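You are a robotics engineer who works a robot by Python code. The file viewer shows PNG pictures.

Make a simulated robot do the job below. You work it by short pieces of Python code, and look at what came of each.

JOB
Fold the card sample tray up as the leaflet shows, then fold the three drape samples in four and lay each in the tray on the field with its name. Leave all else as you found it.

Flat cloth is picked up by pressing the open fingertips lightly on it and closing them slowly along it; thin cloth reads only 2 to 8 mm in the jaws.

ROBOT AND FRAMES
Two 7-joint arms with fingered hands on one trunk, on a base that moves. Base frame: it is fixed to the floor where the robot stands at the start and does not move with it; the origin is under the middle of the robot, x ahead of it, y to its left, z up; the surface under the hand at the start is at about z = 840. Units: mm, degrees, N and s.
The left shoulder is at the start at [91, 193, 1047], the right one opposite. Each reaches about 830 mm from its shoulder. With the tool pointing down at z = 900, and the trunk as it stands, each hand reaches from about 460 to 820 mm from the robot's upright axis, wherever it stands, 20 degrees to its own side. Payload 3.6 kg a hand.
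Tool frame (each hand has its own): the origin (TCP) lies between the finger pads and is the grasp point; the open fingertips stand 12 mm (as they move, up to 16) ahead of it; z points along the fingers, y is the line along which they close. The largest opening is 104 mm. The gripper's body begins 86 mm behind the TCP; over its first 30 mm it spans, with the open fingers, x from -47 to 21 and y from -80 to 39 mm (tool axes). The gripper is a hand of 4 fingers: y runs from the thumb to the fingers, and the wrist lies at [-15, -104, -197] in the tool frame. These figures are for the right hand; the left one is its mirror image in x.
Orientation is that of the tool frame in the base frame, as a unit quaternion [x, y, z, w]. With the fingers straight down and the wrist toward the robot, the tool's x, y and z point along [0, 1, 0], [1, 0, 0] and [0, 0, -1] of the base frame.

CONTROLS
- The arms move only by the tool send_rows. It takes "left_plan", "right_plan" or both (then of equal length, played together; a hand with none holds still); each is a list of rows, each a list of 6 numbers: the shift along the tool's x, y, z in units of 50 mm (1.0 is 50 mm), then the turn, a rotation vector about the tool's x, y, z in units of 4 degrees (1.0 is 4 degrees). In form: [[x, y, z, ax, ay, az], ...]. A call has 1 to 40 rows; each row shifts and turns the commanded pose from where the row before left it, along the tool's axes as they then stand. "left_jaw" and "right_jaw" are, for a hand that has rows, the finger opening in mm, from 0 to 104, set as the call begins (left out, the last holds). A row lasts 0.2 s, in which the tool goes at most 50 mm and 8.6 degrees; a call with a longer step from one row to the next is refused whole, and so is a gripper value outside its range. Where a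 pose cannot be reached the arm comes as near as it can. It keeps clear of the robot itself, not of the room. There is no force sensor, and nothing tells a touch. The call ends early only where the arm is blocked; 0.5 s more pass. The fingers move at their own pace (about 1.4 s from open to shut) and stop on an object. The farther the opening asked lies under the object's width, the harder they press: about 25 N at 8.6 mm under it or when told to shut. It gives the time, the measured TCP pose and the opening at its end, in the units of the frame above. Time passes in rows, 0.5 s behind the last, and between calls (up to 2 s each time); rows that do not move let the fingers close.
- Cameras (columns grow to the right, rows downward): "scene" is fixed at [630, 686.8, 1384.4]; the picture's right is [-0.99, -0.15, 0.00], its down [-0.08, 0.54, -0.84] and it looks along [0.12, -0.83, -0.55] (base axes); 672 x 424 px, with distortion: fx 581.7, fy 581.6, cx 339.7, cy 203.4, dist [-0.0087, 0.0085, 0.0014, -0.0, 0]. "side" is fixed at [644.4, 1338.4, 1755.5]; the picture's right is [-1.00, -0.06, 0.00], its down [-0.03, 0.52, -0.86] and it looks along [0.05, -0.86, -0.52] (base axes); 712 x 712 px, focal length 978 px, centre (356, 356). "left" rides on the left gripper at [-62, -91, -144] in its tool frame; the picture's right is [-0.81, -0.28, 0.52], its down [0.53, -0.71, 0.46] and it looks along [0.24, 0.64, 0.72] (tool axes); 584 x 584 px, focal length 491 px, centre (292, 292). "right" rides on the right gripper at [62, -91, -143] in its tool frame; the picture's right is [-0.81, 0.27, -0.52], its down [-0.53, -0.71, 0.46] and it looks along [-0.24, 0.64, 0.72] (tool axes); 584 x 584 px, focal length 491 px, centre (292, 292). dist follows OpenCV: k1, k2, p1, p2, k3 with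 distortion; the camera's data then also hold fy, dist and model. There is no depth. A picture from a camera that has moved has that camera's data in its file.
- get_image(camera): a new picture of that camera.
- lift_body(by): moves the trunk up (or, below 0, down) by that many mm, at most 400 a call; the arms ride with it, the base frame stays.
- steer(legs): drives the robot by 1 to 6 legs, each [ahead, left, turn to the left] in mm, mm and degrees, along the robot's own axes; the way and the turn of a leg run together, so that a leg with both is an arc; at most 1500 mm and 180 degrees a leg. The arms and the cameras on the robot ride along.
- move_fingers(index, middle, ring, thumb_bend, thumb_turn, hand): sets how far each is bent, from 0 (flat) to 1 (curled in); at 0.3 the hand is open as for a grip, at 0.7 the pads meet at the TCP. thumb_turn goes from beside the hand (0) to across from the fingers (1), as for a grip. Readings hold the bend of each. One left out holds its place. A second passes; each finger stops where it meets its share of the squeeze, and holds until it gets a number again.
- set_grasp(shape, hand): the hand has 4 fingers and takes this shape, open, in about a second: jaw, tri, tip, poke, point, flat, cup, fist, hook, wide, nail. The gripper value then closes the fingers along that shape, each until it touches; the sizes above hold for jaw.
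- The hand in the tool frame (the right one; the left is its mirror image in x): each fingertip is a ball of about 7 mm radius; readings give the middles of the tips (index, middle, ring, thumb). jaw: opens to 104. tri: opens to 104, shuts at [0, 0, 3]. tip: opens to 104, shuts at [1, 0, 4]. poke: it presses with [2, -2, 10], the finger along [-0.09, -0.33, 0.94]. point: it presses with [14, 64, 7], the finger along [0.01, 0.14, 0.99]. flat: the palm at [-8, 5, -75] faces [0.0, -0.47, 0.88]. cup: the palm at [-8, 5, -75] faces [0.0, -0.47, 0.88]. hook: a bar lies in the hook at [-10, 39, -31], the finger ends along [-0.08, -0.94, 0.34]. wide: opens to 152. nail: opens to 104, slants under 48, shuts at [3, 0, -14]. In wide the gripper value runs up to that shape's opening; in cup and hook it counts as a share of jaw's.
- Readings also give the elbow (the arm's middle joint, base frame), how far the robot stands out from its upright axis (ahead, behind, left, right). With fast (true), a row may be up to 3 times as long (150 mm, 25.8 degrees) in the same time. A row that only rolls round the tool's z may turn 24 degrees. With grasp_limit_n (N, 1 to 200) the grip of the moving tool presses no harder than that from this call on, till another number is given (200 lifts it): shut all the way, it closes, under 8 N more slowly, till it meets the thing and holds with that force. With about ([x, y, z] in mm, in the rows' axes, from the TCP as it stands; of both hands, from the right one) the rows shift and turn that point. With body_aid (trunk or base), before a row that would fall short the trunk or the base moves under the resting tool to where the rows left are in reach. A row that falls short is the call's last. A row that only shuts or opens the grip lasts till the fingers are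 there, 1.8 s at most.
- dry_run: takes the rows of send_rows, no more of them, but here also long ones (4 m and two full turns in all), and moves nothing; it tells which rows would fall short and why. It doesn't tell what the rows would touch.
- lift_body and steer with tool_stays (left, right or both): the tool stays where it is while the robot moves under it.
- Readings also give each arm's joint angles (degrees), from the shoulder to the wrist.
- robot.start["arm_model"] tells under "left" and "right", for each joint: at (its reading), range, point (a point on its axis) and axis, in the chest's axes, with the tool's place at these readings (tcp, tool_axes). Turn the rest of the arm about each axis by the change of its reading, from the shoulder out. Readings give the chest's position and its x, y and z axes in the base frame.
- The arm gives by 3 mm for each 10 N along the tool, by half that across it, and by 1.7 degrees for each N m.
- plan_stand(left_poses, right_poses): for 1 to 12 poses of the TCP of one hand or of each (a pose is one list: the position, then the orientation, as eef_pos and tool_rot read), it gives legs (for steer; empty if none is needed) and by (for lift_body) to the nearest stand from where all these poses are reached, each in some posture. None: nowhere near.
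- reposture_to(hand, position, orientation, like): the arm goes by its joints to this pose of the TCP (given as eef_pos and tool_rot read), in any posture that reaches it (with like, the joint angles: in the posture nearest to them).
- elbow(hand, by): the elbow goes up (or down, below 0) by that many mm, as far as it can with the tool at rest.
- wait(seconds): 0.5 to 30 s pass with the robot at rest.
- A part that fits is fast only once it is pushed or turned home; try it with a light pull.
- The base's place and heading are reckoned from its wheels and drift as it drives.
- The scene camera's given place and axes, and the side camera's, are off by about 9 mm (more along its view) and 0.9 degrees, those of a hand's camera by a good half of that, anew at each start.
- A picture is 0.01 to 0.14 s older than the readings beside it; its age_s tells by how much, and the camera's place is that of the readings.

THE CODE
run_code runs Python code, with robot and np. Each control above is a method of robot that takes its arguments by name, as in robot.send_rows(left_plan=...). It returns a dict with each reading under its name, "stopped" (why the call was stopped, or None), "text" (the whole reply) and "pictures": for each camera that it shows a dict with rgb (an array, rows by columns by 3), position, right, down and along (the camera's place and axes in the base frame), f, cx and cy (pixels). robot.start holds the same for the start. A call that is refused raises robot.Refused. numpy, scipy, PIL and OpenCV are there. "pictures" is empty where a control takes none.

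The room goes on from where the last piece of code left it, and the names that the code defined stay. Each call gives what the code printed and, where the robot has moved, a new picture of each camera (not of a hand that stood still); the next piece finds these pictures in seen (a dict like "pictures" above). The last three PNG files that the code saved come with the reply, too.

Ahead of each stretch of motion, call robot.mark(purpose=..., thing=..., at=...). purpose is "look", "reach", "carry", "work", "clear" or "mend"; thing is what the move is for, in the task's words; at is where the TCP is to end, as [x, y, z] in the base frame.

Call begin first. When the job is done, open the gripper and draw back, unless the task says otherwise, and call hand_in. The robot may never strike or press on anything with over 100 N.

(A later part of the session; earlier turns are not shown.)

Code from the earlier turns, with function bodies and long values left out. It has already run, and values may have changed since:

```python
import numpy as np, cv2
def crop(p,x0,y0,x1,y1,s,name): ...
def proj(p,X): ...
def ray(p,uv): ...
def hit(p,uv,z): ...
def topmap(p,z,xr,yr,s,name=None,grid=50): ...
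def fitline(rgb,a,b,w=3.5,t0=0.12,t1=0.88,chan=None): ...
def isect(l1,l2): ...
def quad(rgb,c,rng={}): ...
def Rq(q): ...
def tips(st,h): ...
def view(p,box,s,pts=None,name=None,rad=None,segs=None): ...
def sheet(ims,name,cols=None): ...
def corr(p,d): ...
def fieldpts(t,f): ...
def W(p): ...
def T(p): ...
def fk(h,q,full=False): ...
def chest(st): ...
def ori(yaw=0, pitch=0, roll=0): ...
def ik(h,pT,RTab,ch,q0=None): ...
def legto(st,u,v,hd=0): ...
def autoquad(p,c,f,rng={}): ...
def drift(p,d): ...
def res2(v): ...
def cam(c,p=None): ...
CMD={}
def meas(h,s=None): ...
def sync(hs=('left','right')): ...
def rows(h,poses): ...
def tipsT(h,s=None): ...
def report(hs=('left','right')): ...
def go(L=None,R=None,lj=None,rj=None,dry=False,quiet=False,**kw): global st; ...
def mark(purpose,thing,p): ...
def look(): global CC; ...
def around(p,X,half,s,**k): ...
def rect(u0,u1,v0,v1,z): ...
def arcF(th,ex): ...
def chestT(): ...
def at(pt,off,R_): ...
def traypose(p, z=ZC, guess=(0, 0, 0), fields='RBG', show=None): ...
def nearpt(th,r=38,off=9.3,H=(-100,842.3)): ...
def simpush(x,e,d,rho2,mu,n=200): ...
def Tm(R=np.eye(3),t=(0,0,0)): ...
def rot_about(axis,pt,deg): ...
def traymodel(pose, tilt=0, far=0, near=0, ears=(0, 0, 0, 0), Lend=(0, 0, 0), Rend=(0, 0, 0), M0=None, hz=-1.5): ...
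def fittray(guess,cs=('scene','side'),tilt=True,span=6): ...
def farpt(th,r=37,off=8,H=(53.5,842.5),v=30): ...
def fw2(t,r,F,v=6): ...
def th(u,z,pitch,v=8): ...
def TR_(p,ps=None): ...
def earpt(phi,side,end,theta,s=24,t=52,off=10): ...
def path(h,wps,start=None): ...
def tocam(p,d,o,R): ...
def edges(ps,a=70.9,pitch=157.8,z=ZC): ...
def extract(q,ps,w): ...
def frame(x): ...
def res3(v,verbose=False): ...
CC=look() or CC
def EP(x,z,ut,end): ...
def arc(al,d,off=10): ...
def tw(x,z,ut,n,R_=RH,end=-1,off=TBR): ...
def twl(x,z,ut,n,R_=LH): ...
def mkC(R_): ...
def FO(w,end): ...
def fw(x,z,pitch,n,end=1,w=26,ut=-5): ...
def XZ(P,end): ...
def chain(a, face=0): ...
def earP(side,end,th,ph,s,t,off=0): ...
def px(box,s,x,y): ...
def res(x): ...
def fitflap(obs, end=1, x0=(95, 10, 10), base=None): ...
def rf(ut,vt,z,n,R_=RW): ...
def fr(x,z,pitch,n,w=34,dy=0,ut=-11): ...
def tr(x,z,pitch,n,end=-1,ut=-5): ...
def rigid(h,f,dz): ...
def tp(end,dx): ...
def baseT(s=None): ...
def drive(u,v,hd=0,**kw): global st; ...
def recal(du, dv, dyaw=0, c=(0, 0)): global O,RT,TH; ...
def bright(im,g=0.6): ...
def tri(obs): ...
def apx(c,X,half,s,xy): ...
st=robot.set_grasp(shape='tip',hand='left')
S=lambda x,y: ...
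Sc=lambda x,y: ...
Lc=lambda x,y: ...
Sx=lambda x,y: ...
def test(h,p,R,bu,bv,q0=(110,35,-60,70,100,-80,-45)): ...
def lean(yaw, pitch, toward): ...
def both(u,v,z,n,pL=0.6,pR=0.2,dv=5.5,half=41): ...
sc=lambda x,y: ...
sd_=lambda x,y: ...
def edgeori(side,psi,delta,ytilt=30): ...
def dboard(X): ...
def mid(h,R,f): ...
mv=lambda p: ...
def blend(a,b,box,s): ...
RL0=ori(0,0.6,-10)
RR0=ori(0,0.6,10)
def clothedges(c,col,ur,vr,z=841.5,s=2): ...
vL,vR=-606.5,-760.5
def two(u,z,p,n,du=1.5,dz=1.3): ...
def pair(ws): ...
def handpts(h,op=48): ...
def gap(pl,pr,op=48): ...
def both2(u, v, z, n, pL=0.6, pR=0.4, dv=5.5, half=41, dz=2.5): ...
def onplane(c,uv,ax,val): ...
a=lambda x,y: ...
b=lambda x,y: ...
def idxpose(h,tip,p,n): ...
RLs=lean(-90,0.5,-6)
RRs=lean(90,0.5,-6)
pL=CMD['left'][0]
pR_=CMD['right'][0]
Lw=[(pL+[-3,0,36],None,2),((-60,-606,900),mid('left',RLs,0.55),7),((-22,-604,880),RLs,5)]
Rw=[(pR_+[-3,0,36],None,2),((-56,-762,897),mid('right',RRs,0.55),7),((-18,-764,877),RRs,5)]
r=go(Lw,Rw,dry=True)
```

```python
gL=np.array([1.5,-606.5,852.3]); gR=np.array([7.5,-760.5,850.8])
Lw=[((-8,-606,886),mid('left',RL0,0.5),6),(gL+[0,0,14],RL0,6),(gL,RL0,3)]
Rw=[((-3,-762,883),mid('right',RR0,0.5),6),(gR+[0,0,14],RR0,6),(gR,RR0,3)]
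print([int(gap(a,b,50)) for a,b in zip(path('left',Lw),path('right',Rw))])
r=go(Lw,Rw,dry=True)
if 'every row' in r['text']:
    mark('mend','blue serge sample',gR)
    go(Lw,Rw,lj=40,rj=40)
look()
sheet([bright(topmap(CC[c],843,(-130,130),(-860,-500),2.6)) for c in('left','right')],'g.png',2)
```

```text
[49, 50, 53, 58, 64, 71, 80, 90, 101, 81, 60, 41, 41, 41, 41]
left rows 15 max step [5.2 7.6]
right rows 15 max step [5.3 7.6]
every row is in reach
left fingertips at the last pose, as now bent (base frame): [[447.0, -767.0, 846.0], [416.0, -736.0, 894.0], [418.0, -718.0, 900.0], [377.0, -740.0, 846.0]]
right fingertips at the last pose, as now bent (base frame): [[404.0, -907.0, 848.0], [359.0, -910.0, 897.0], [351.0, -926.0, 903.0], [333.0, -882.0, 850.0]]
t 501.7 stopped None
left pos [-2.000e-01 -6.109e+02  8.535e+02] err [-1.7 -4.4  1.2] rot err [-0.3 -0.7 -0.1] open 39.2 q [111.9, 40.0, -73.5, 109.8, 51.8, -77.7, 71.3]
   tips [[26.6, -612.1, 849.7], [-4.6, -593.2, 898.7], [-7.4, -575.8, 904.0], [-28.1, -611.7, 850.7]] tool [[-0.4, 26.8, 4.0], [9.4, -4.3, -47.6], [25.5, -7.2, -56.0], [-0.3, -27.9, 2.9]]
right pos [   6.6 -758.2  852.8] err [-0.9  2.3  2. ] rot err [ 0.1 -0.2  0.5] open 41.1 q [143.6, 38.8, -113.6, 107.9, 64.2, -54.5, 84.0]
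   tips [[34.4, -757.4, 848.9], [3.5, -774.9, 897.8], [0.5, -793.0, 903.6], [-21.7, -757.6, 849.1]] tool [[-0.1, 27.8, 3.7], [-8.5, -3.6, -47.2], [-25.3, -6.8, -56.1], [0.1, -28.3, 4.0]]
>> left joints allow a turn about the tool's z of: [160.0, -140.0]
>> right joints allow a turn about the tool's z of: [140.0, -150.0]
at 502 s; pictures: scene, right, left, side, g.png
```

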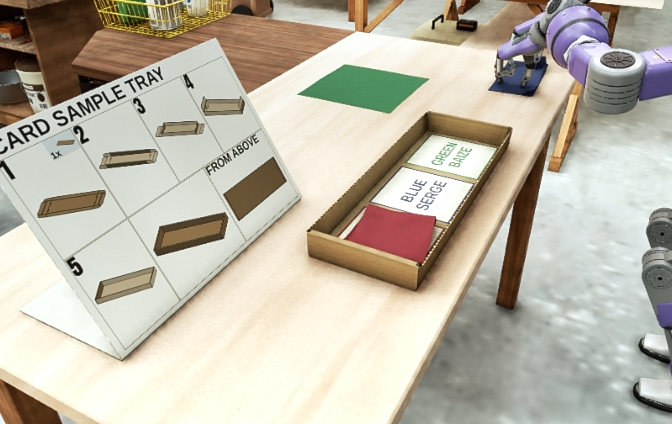

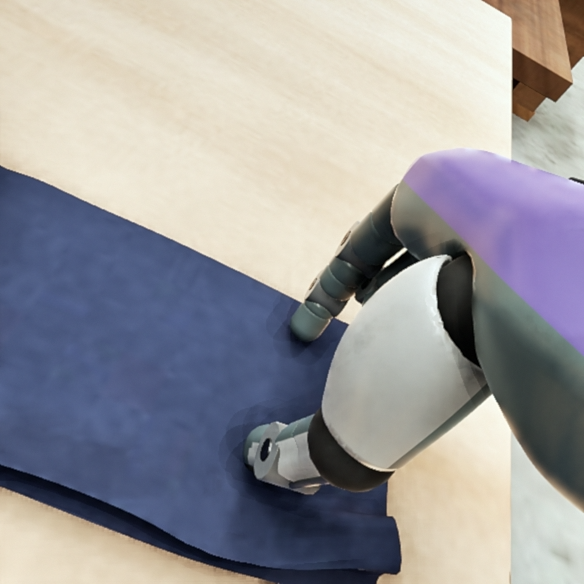

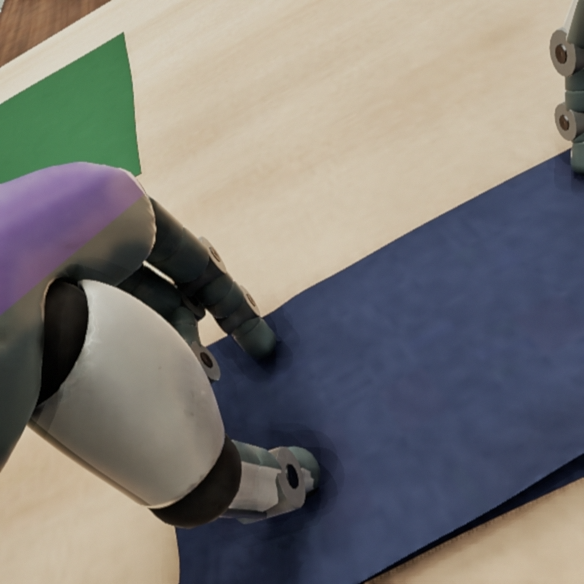

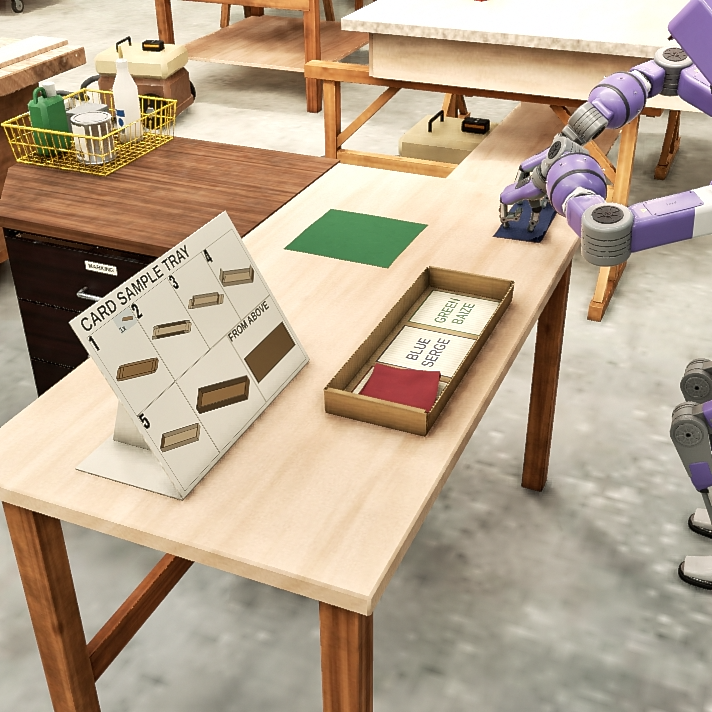

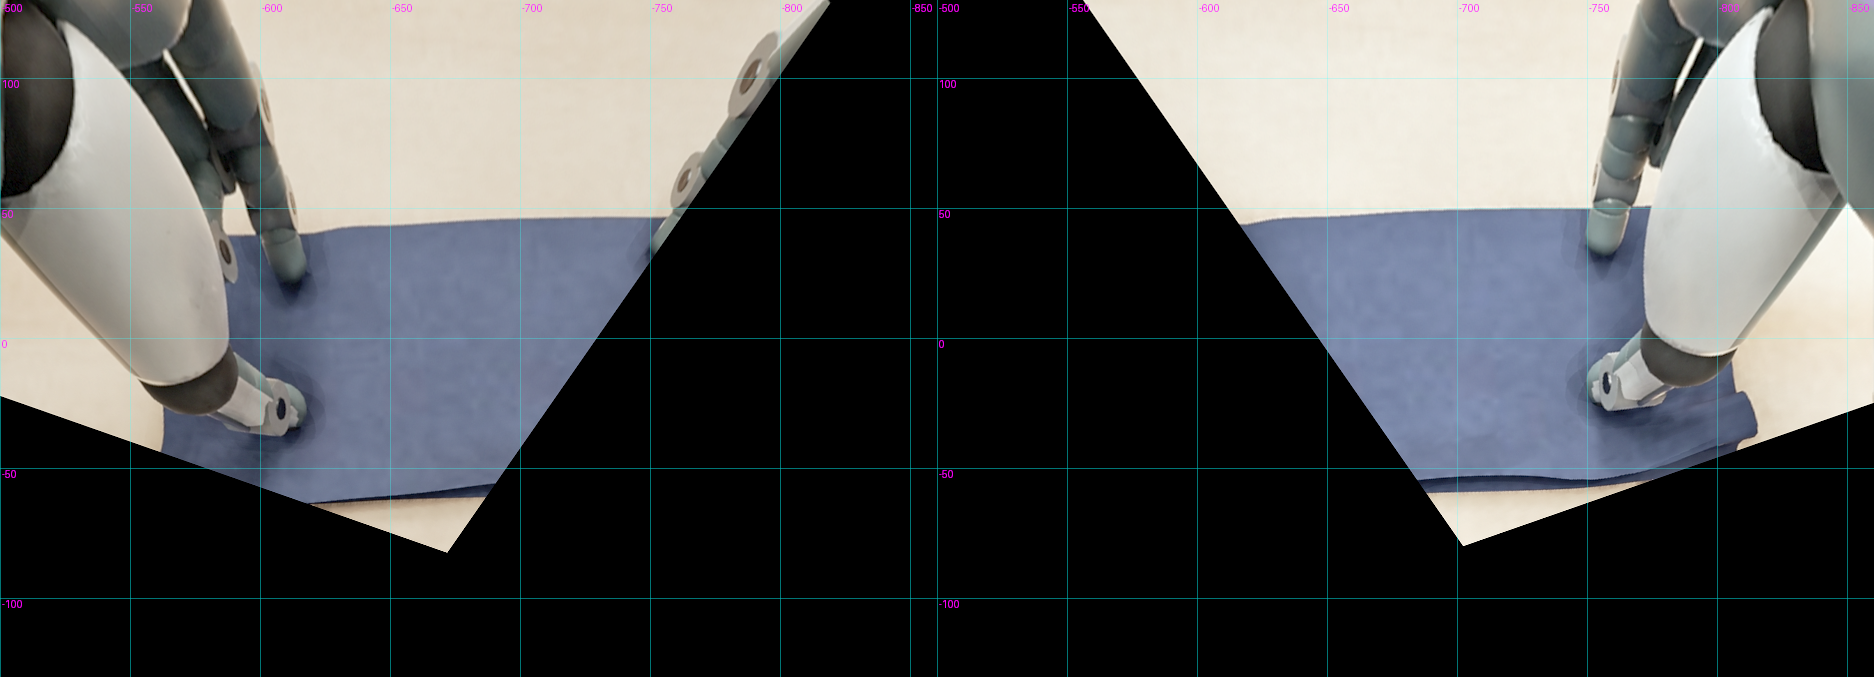

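```python
go([(None,None,10)],[(None,None,10)],lj=0,rj=0,grasp_limit_n=7.9)
look()
sheet([bright(view(CC[c],(0,150,584,584),1.6)) for c in('left','right')],'e.png')
sheet([bright(view(CC['scene'],(480,40,560,110),11)),bright(view(CC['side'],(485,185,565,255),11))],'g.png')
```

```text
t 504.2 stopped None
left pos [-6.000e-01 -6.113e+02  8.533e+02] err [-2.1 -4.8  1. ] rot err [-0.3 -0.7 -0.1] open 0.0 q [111.8, 40.0, -73.5, 109.8, 51.8, -77.6, 71.3]
   tips [[2.8, -615.6, 849.5], [-4.0, -591.9, 905.8], [-6.6, -575.8, 911.2], [-11.7, -613.4, 851.2]] tool [[-3.6, 3.4, 4.5], [9.7, -3.3, -55.1], [24.6, -6.0, -63.3], [-1.7, -11.1, 2.4]]
right pos [   5.5 -758.6  854. ] err [-2.   1.9  3.2] rot err [ 0.2 -0.1  0.5] open 0.0 q [143.6, 38.8, -113.6, 107.9, 64.3, -54.5, 84.0]
   tips [[10.6, -755.7, 849.7], [2.7, -775.6, 901.5], [-0.5, -794.2, 907.8], [-3.4, -757.4, 851.0]] tool [[2.1, 5.2, 4.7], [-8.3, -3.4, -49.7], [-25.5, -6.8, -59.2], [0.7, -8.9, 3.3]]
>> left joints allow a turn about the tool's z of: [160.0, -140.0]
>> right joints allow a turn about the tool's z of: [140.0, -150.0]
at 504 s; pictures: scene, right, left, side, e.png, g.png
```

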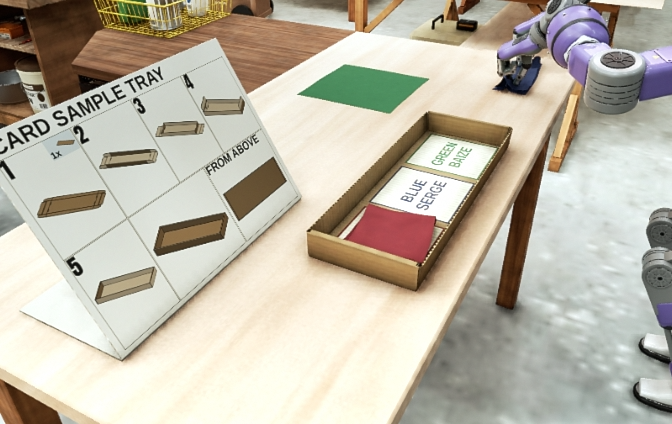

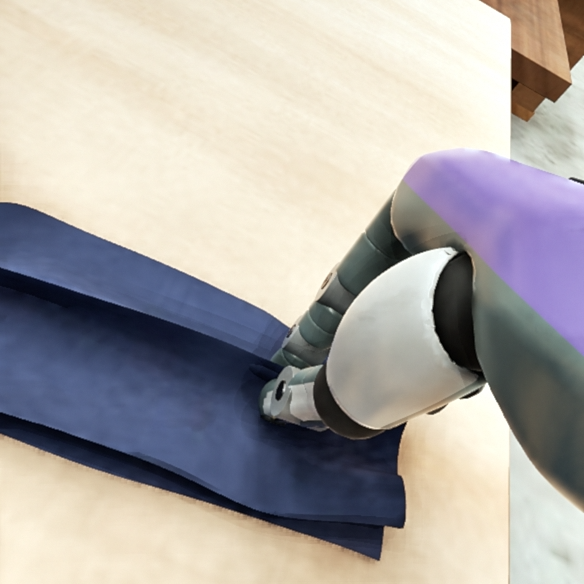

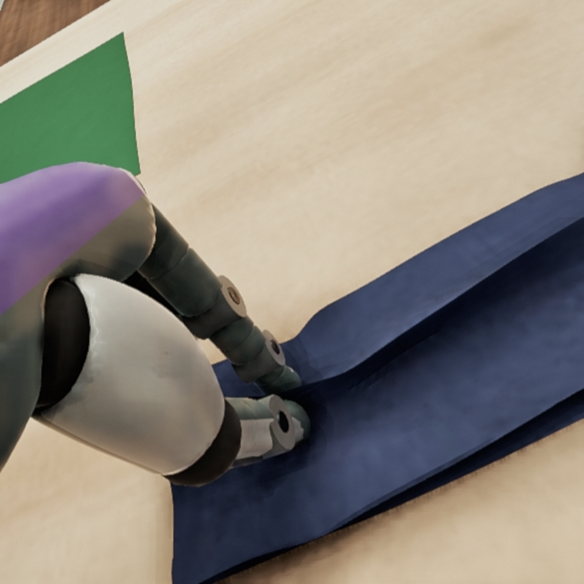

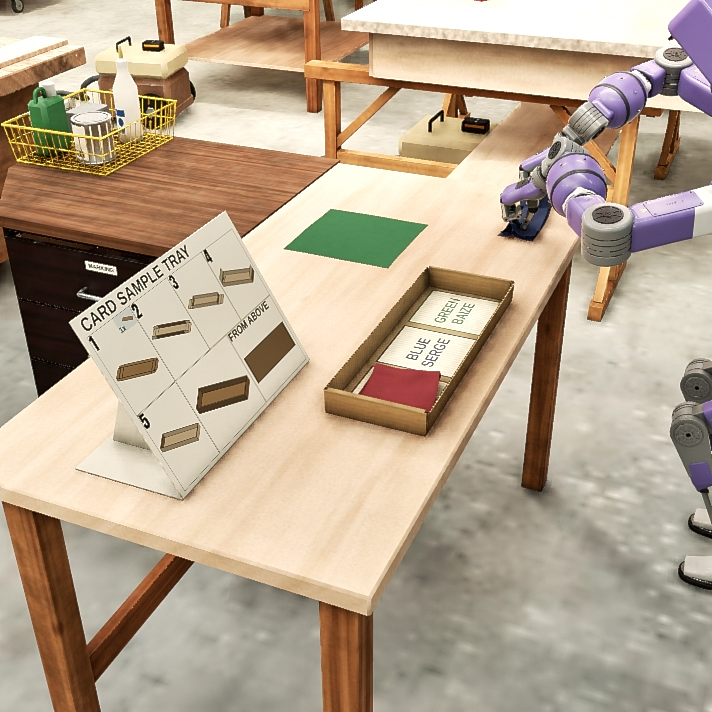

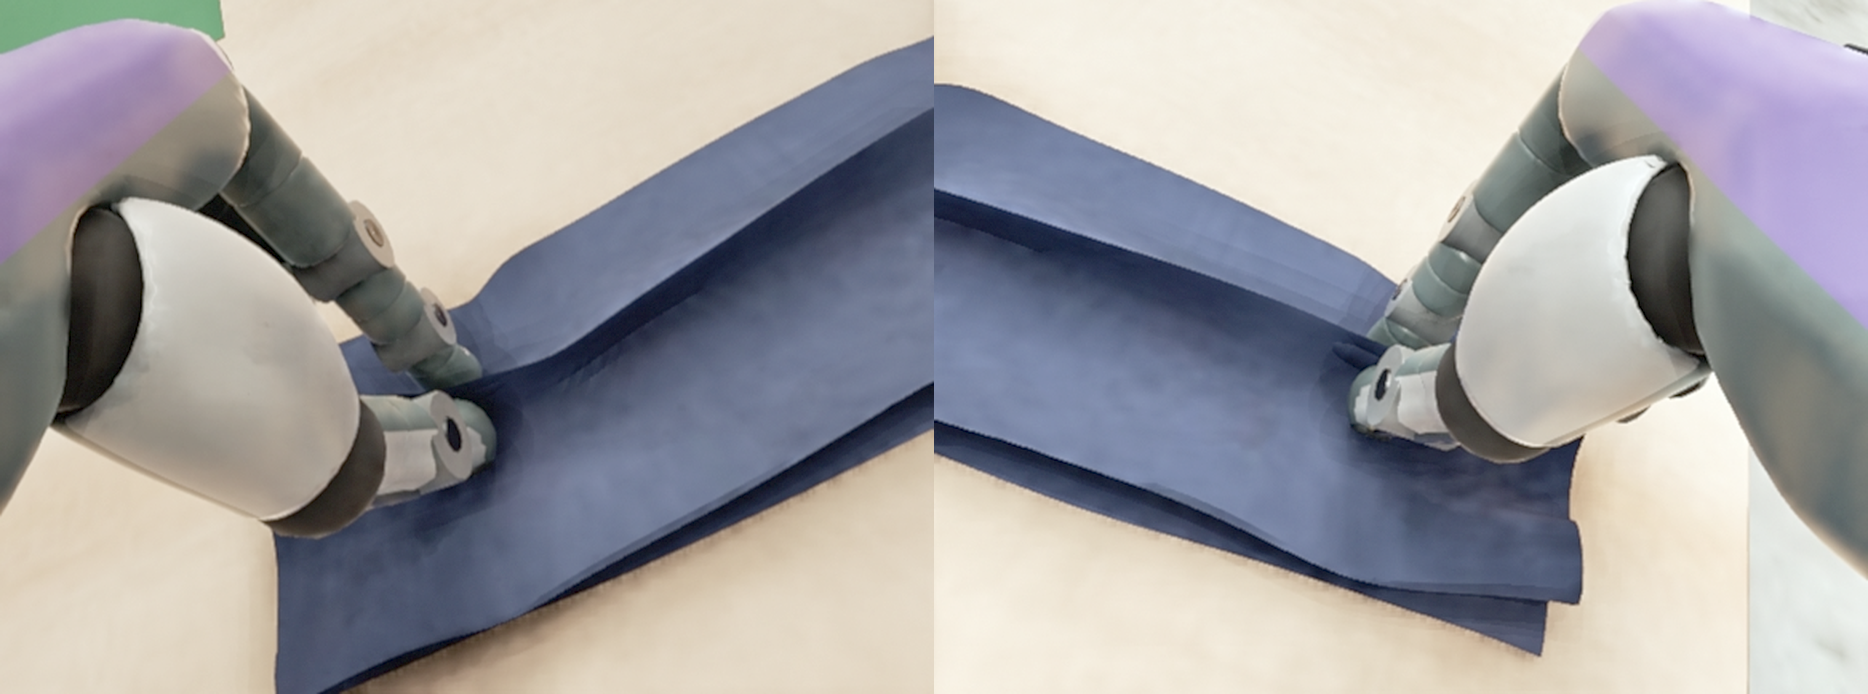

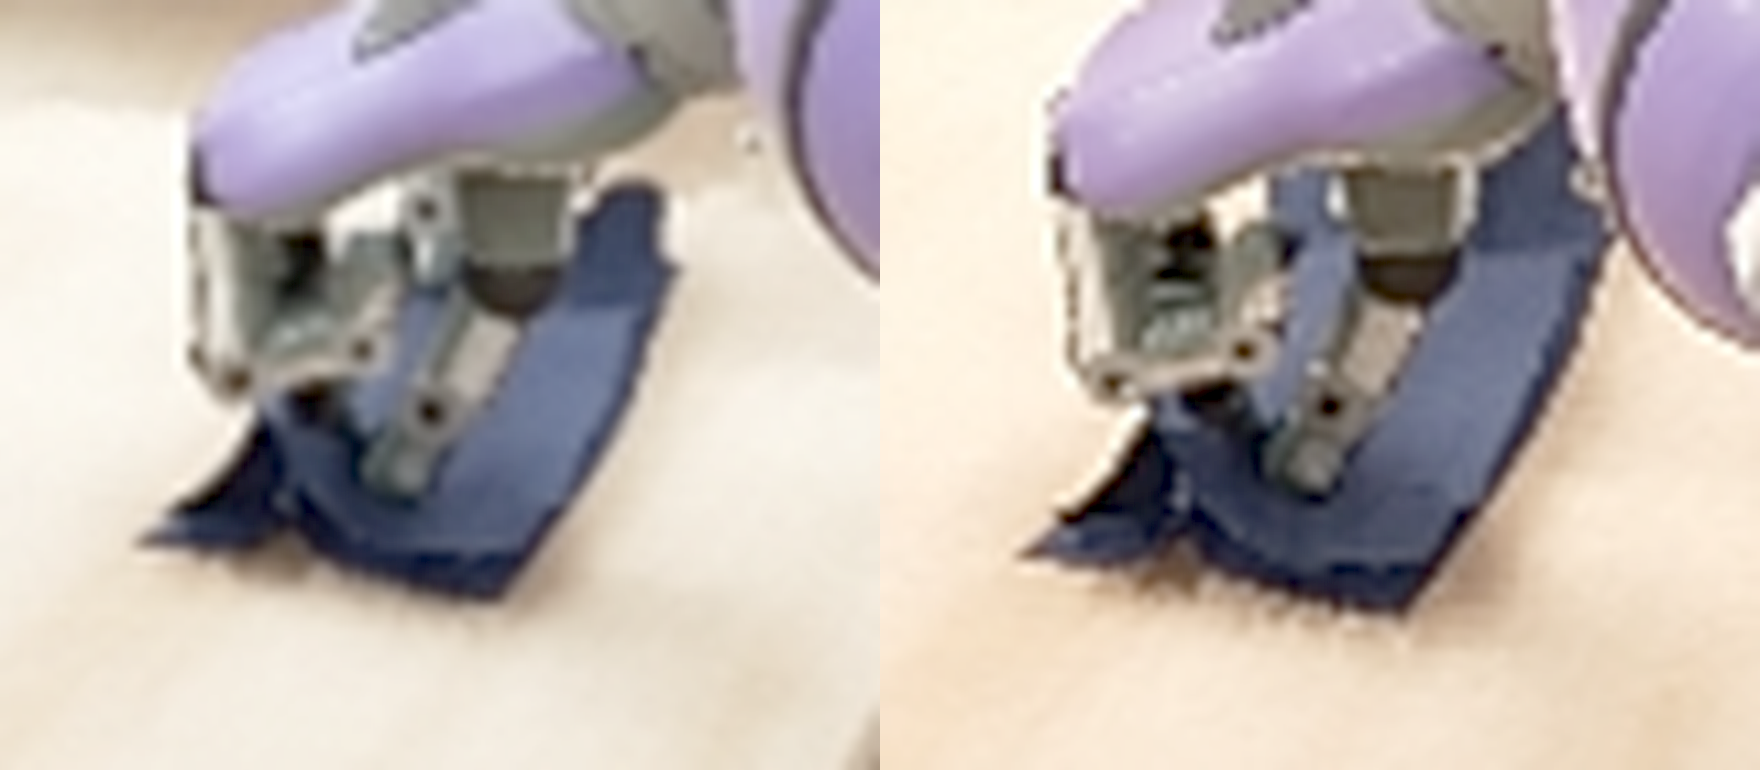

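```python
def two(u,z,p,n,du=1.5,dz=3): return ((u+du,vL,z+dz),ori(0,p,-10),n),((u,vR,z),ori(0,p,10),n)
mark('mend','blue serge sample',(-85,vR,975))
go(*pair([two(3,862,0.6,3,du=-4,dz=2),two(-30,925,0.6,5,du=-1),two(-85,972,2,5)]))
look()
sheet([bright(view(CC['scene'],(490,0,610,110),7.5)),bright(view(CC['side'],(490,140,610,250),7.5))],'g.png')
```

```text
t 507.3 stopped None
left pos [ -86.2 -609.   970.9] err [-2.7 -2.5 -4.1] rot err [-0.2 -0.6 -0.2] open 0.0 q [124.5, 42.6, -64.8, 123.7, 69.4, -94.9, 78.8]
   tips [[-82.9, -613.3, 967.0], [-87.0, -589.9, 1027.8], [-89.2, -572.4, 1031.8], [-97.6, -611.0, 968.5]] tool [[-3.6, 3.4, 4.5], [8.7, -2.3, -59.3], [25.2, -4.6, -66.3], [-1.5, -11.3, 3.0]]
right pos [ -87.4 -760.8  973.2] err [-2.4 -0.3  1.2] rot err [0.1 0.  0.3] open 0.0 q [150.8, 47.2, -94.7, 123.6, 79.4, -75.8, 83.0]
   tips [[-82.3, -757.9, 968.8], [-88.3, -779.9, 1030.0], [-90.7, -796.7, 1033.1], [-96.4, -759.6, 970.4]] tool [[2.1, 5.2, 4.7], [-8.8, -3.0, -59.2], [-24.8, -5.6, -65.1], [0.7, -8.9, 3.3]]
>> left joints allow a turn about the tool's z of: [220.0, -140.0]
>> right joints allow a turn about the tool's z of: [140.0, -220.0]
at 508 s; pictures: scene, right, left, side, g.png
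```

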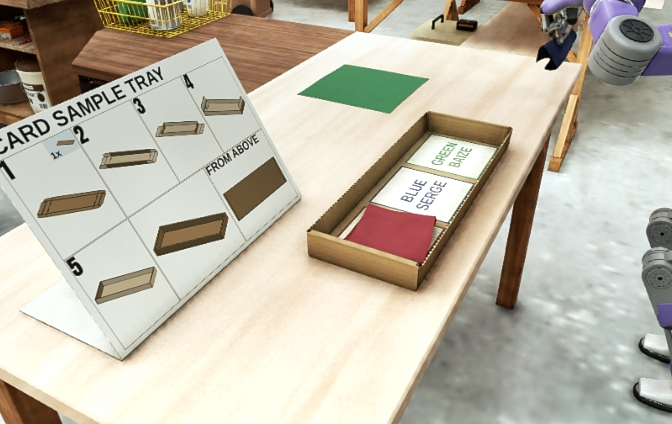

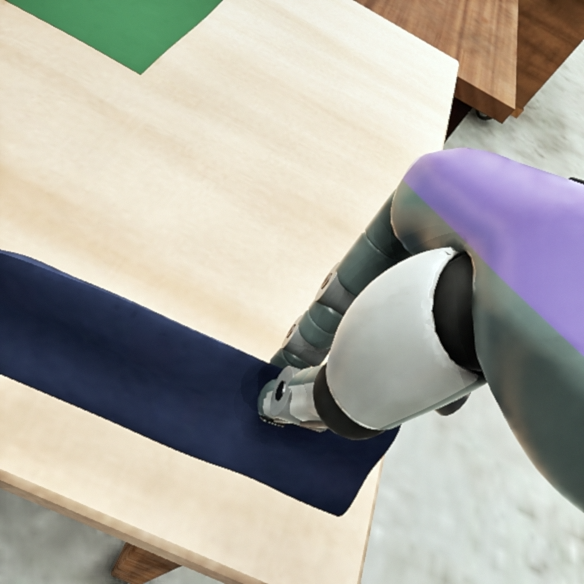

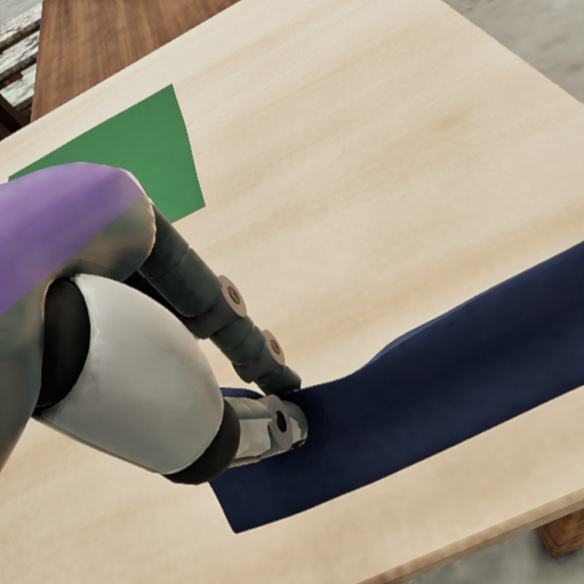

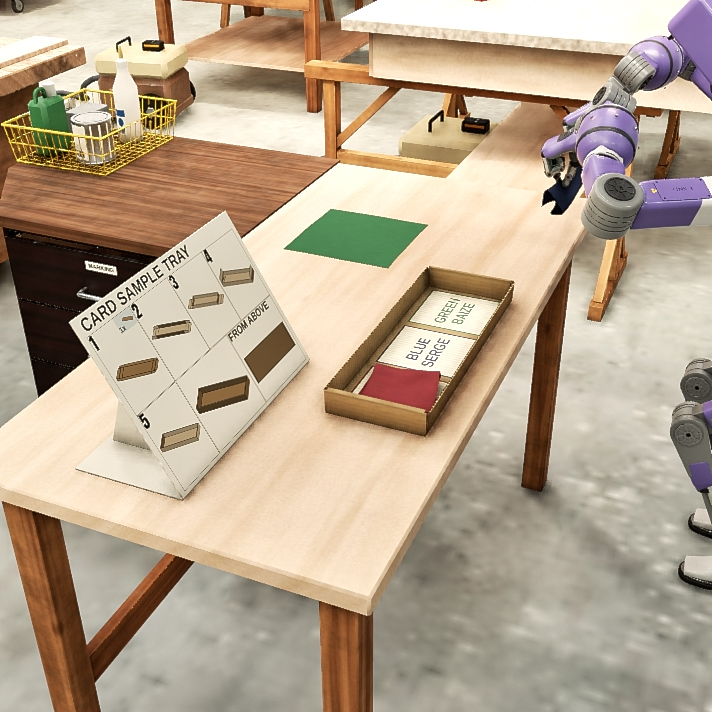

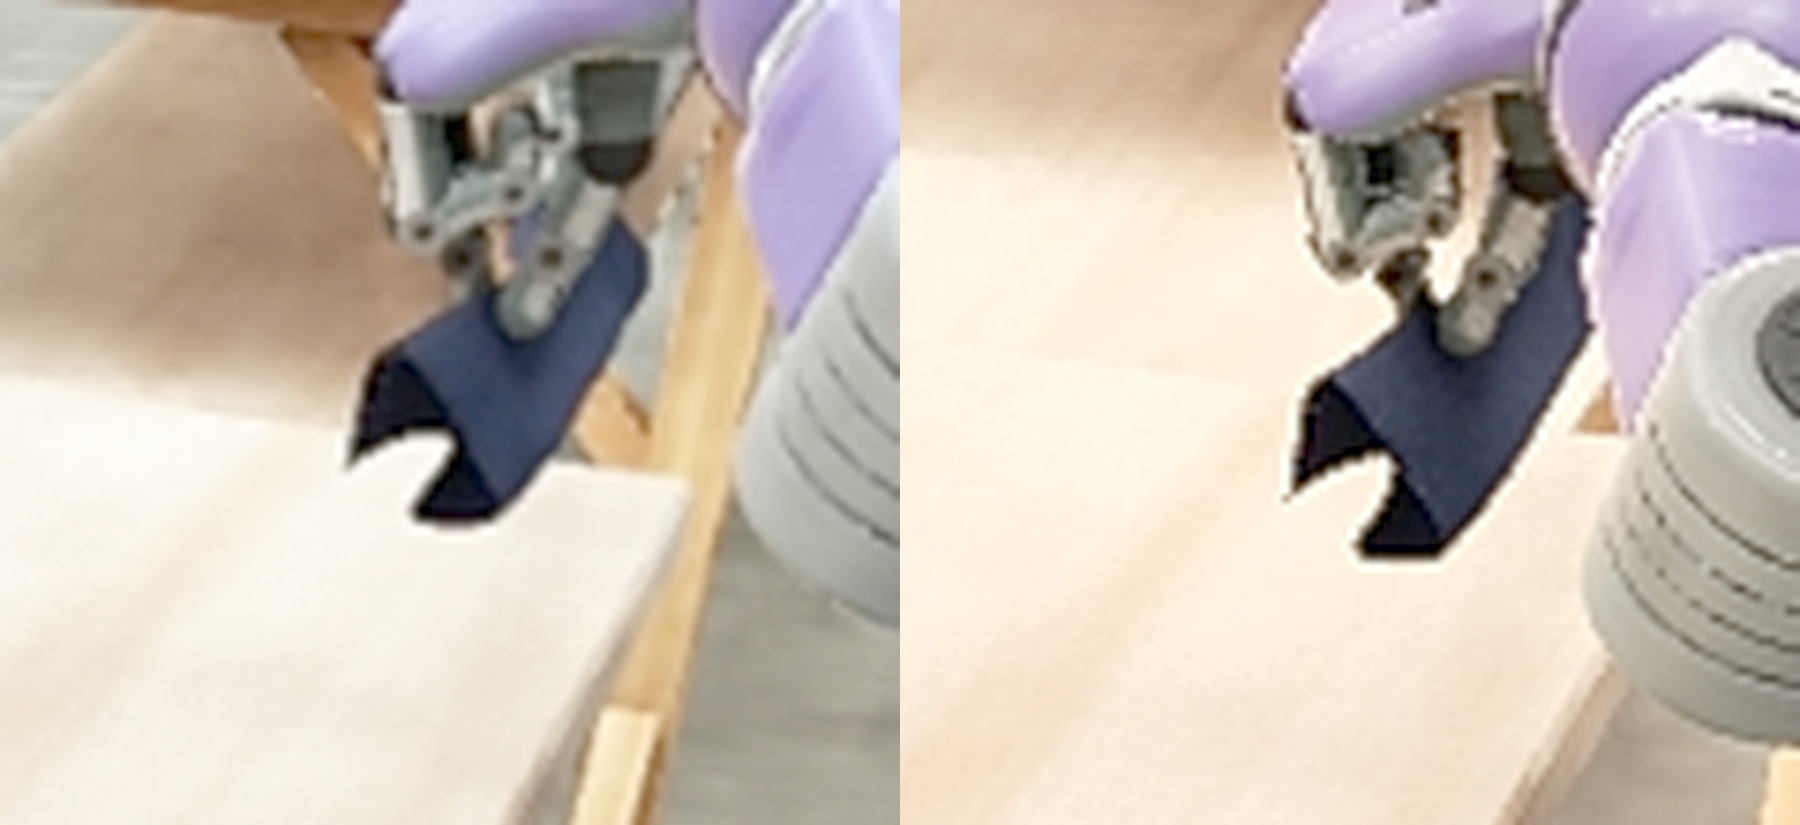

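```python
a=lambda x,y:(x/7.5+490-.5,y/7.5-.5); b=lambda x,y:((x-900)/7.5+490-.5,y/7.5+140-.5)
for nm,pa,pb in(('crest',(402,350),(1335,377)),('flap',(347,470),(1283,502)),('bot near',(497,516),(1443,552)),('bot far',(413,517),(1358,552))):
    print(nm,tri([('scene',a(*pa)),('side',b(*pb))]),onplane('scene',a(*pa),1,-562),onplane('side',b(*pb),1,-562))
print(tri([('scene',a(497,516)),('side',b(1443,552)),('left',(236,533))]))
print(onplane('right',(342,516),1,-806))
sheet([bright(view(CC['scene'],(528,35,578,80),18),0.4),bright(view(CC['side'],(533,178,583,223),18),0.4)],'g.png')
```

```text
crest (array([ -66.2, -590.8,  956.9]), [0.2, 0.2]) [ -70.9 -562.   965.4] [ -71.9 -562.   968.4]
flap (array([ -58.1, -576.7,  921.9]), [0.4, 0.4]) [ -61.1 -562.   926.4] [ -60.5 -562.   928.5]
bot near (array([-105.4, -576.2,  914.6]), [0.1, 0.1]) [-107.4 -562.   919.2] [-107.9 -562.   920.7]
bot far (array([ -80.2, -580.1,  908.9]), [0.2, 0.2]) [ -83.1 -562.   914.9] [ -83.6 -562.   916.8]
(array([-107.7, -564.3,  918.9]), [0.3, 0.4, 2.2])
[-113.1 -806.   935. ]
at 508 s; pictures: g.png
```

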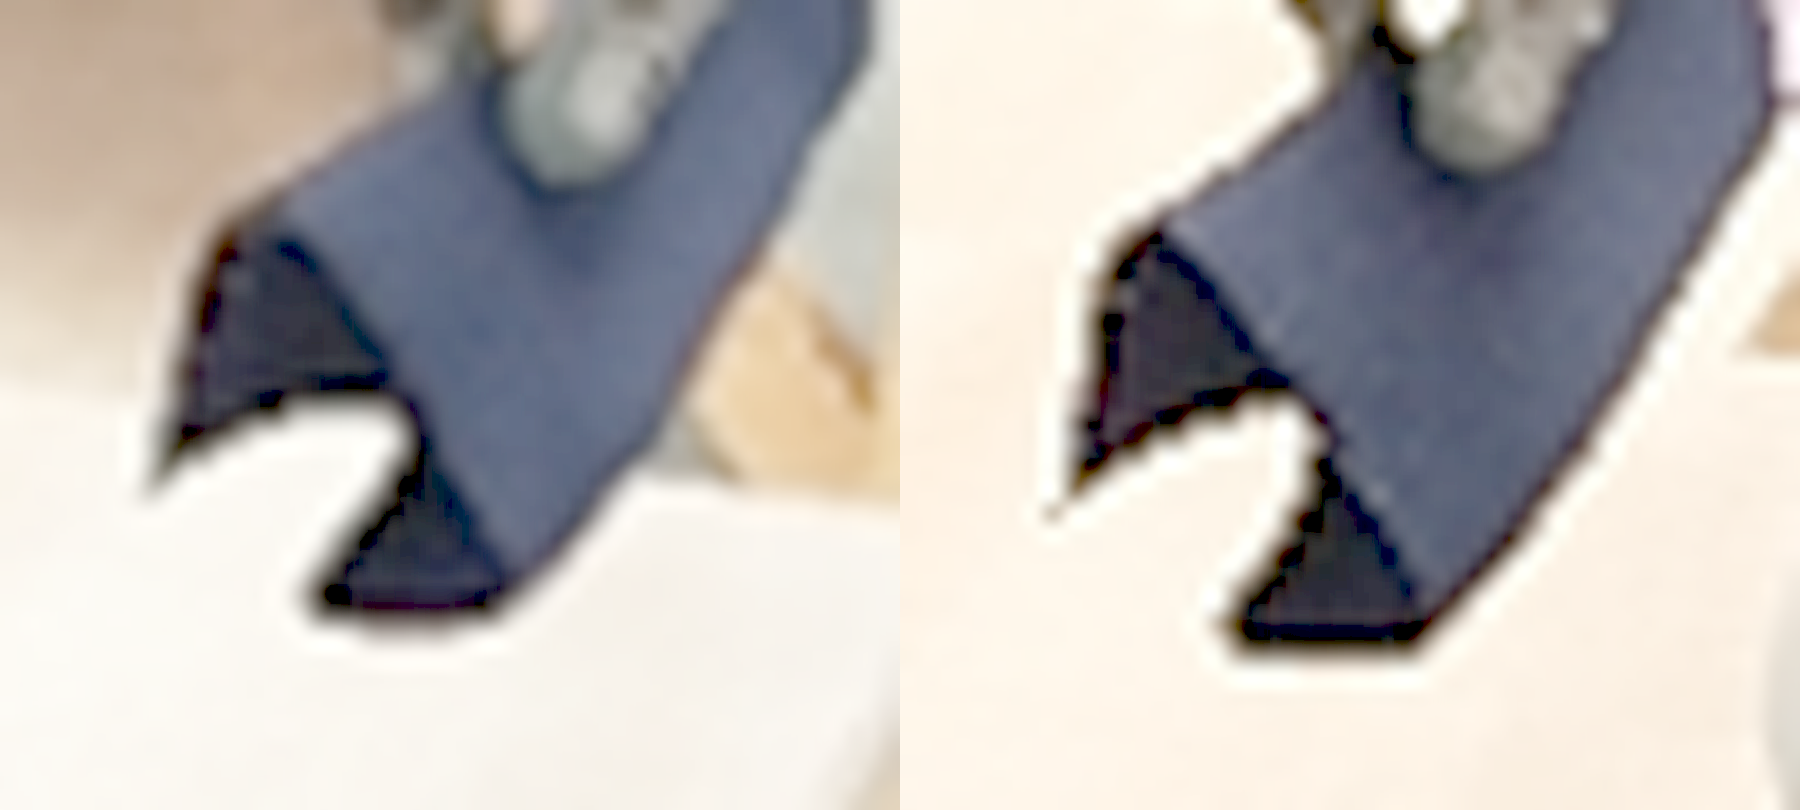

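```python
mark('mend','blue serge sample',(5,vR,858))
go(*pair([two(-45,940,-12,4,du=0),two(-25,908,-22,3,du=0),two(4,891,-24,3,du=0)]))
look()
sheet([bright(view(CC['scene'],(460,10,580,120),7.5)),bright(view(CC['side'],(465,150,585,260),7.5))],'g.png')
```

```text
t 510.5 stopped None
left pos [   2.6 -610.1  890.8] err [-1.4 -3.6 -3.2] rot err [-0.3 -0.7 -0.5] open 0.0 q [109.3, 45.7, -76.9, 125.5, 22.9, -74.7, 83.3]
   tips [[7.2, -614.5, 888.8], [-23.1, -590.7, 941.4], [-26.7, -573.2, 944.0], [-6.6, -612.1, 883.6]] tool [[-3.6, 3.4, 4.5], [8.7, -2.3, -59.3], [25.2, -4.6, -66.3], [-1.5, -11.3, 3.0]]
right pos [   1.1 -758.2  893.3] err [-2.9  2.3  2.3] rot err [ 0.3 -0.1  0.6] open 0.0 q [133.8, 46.7, -104.0, 125.6, 26.6, -66.5, 99.4]
   tips [[7.6, -755.2, 891.5], [-24.6, -777.7, 943.8], [-28.0, -794.5, 945.4], [-5.5, -758.0, 886.1]] tool [[2.1, 5.2, 4.7], [-8.8, -3.0, -59.2], [-24.8, -5.6, -65.1], [-0.4, -9.0, 3.9]]
>> left joints allow a turn about the tool's z of: [50.0, -100.0]
>> right joints allow a turn about the tool's z of: [100.0, -60.0]
at 512 s; pictures: scene, right, left, side, g.png
```

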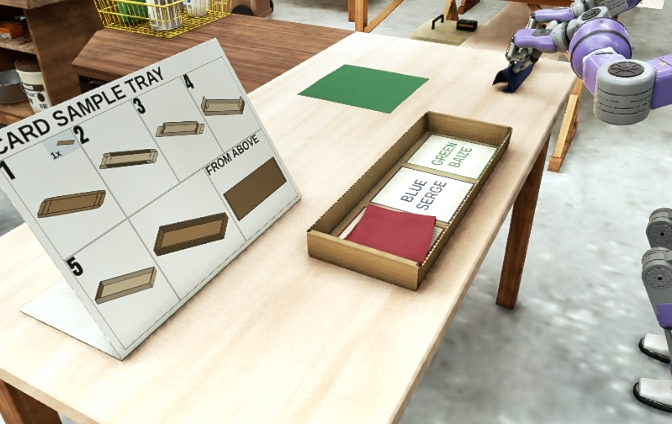

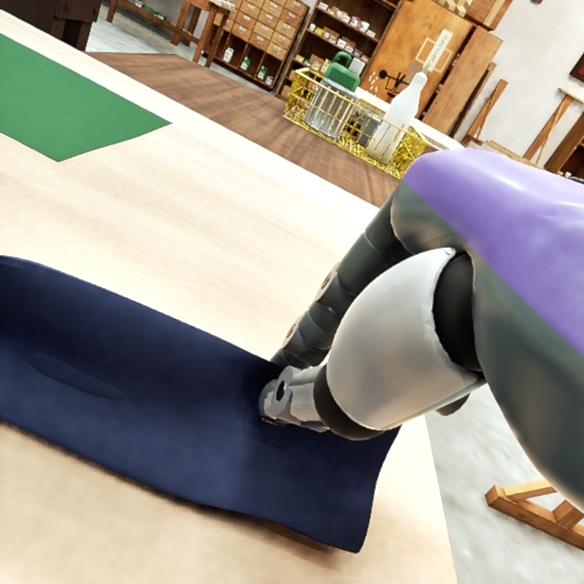

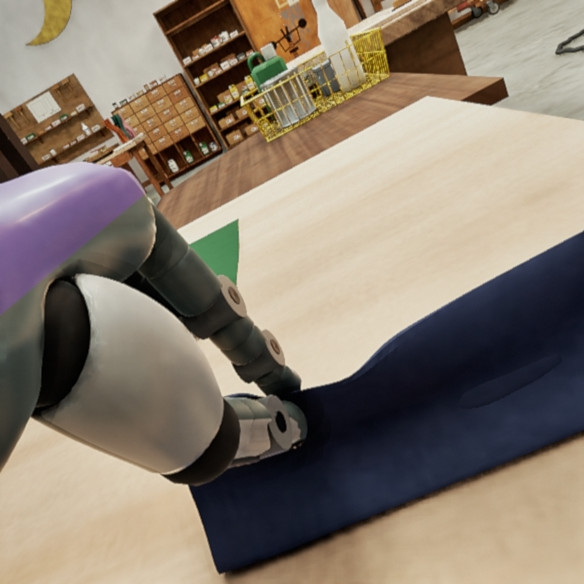

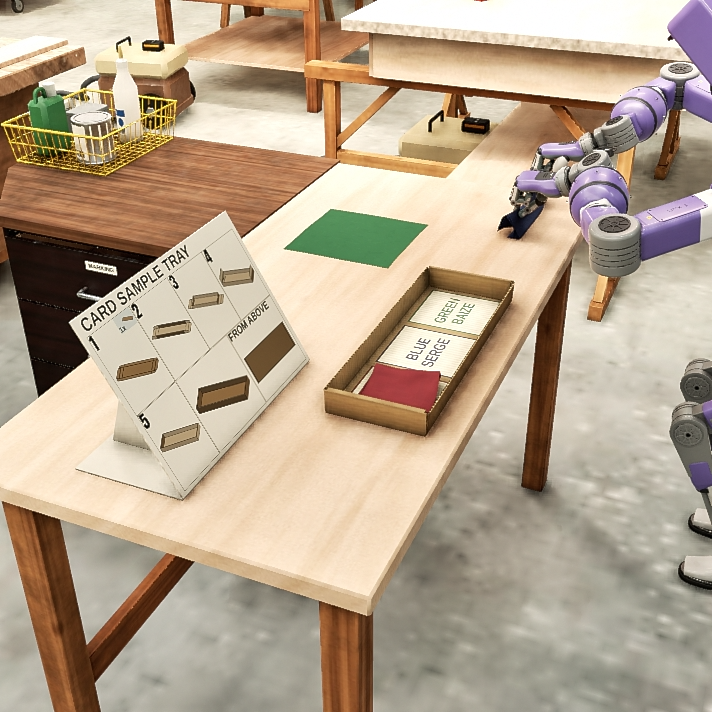

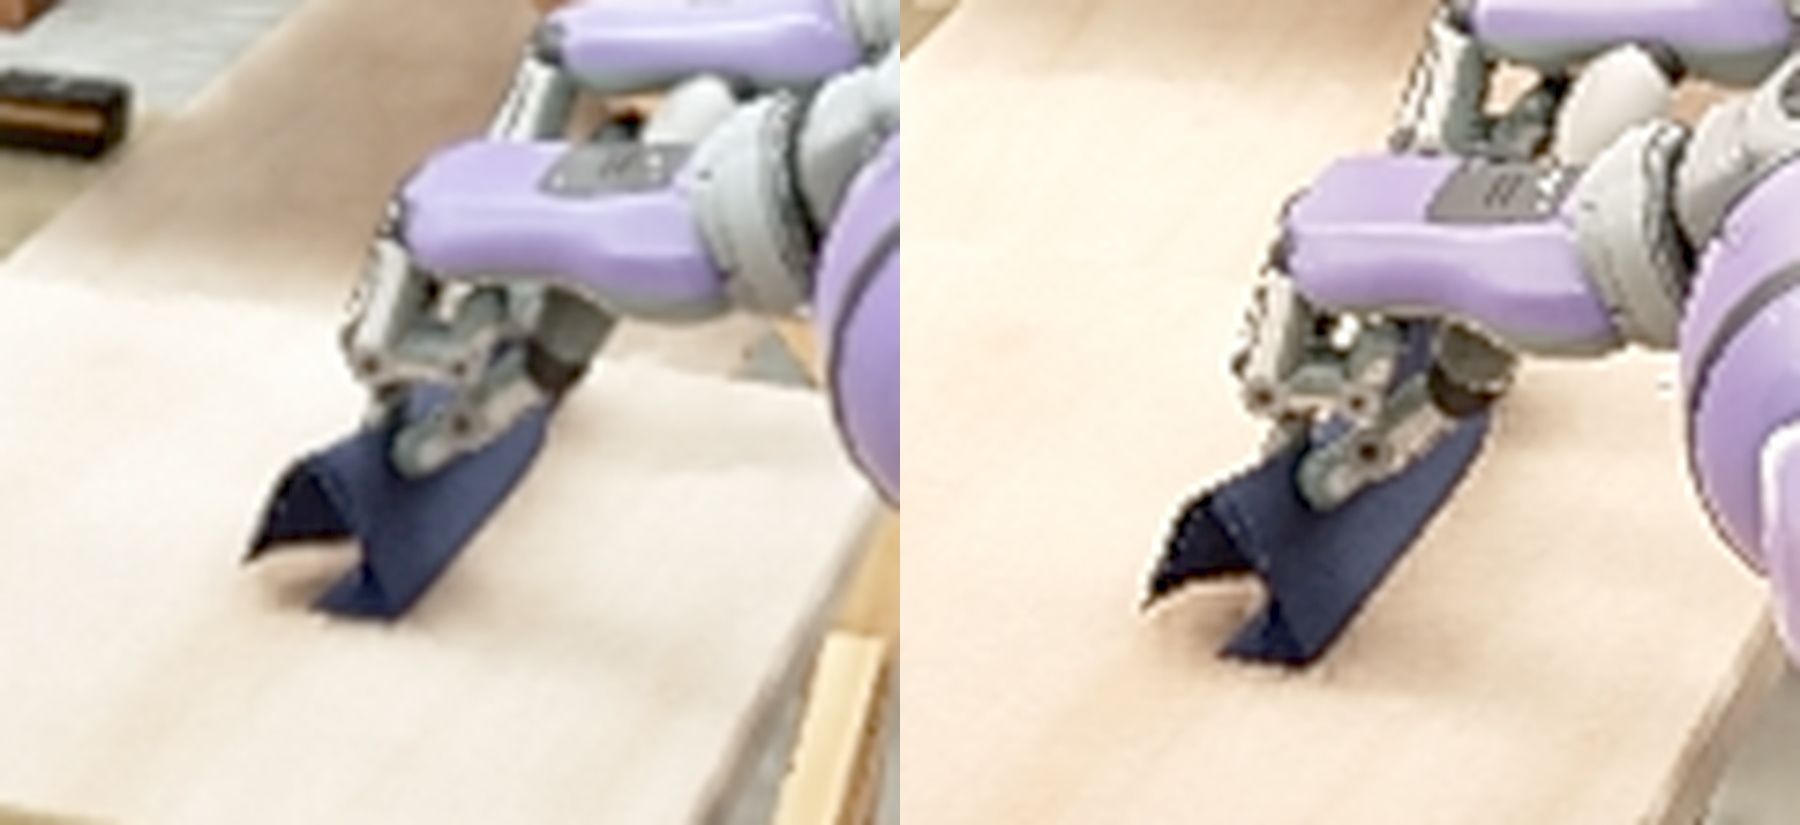

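```python
mark('mend','blue serge sample',(42,vR,858))
go(*pair([two(6,875,-26,3,du=0,dz=4),two(24,863,-24,3,du=0,dz=4),two(42,858,-16,3,du=0,dz=4)]))
look()
sheet([bright(view(CC['scene'],(450,10,570,120),7.5)),bright(view(CC['side'],(455,150,575,260),7.5))],'g.png')
```

```text
t 514.2 stopped None
left pos [  40.5 -610.3  859.1] err [-1.5 -3.8 -2.9] rot err [-0.1 -0.9 -0.3] open 0.0 q [111.0, 41.7, -78.4, 112.1, 32.1, -68.5, 77.7]
   tips [[44.8, -614.7, 856.5], [21.8, -591.3, 912.8], [18.5, -573.8, 916.0], [30.4, -612.3, 853.2]] tool [[-3.6, 3.4, 4.5], [8.7, -2.3, -59.3], [25.2, -4.6, -66.3], [-1.5, -11.3, 3.0]]
right pos [  42.1 -757.3  859.1] err [0.1 3.2 1.1] rot err [ 0.4 -0.1  0.6] open 0.0 q [134.4, 41.8, -107.0, 111.7, 37.0, -56.9, 93.8]
   tips [[48.2, -754.3, 856.5], [23.7, -776.8, 912.7], [20.5, -793.7, 914.7], [34.5, -757.0, 852.8]] tool [[2.1, 5.2, 4.7], [-8.8, -3.0, -59.2], [-24.8, -5.6, -65.1], [-0.4, -9.0, 3.9]]
>> left joints allow a turn about the tool's z of: [50.0, -120.0]
>> right joints allow a turn about the tool's z of: [120.0, -50.0]
at 515 s; pictures: scene, right, left, side, g.png
```

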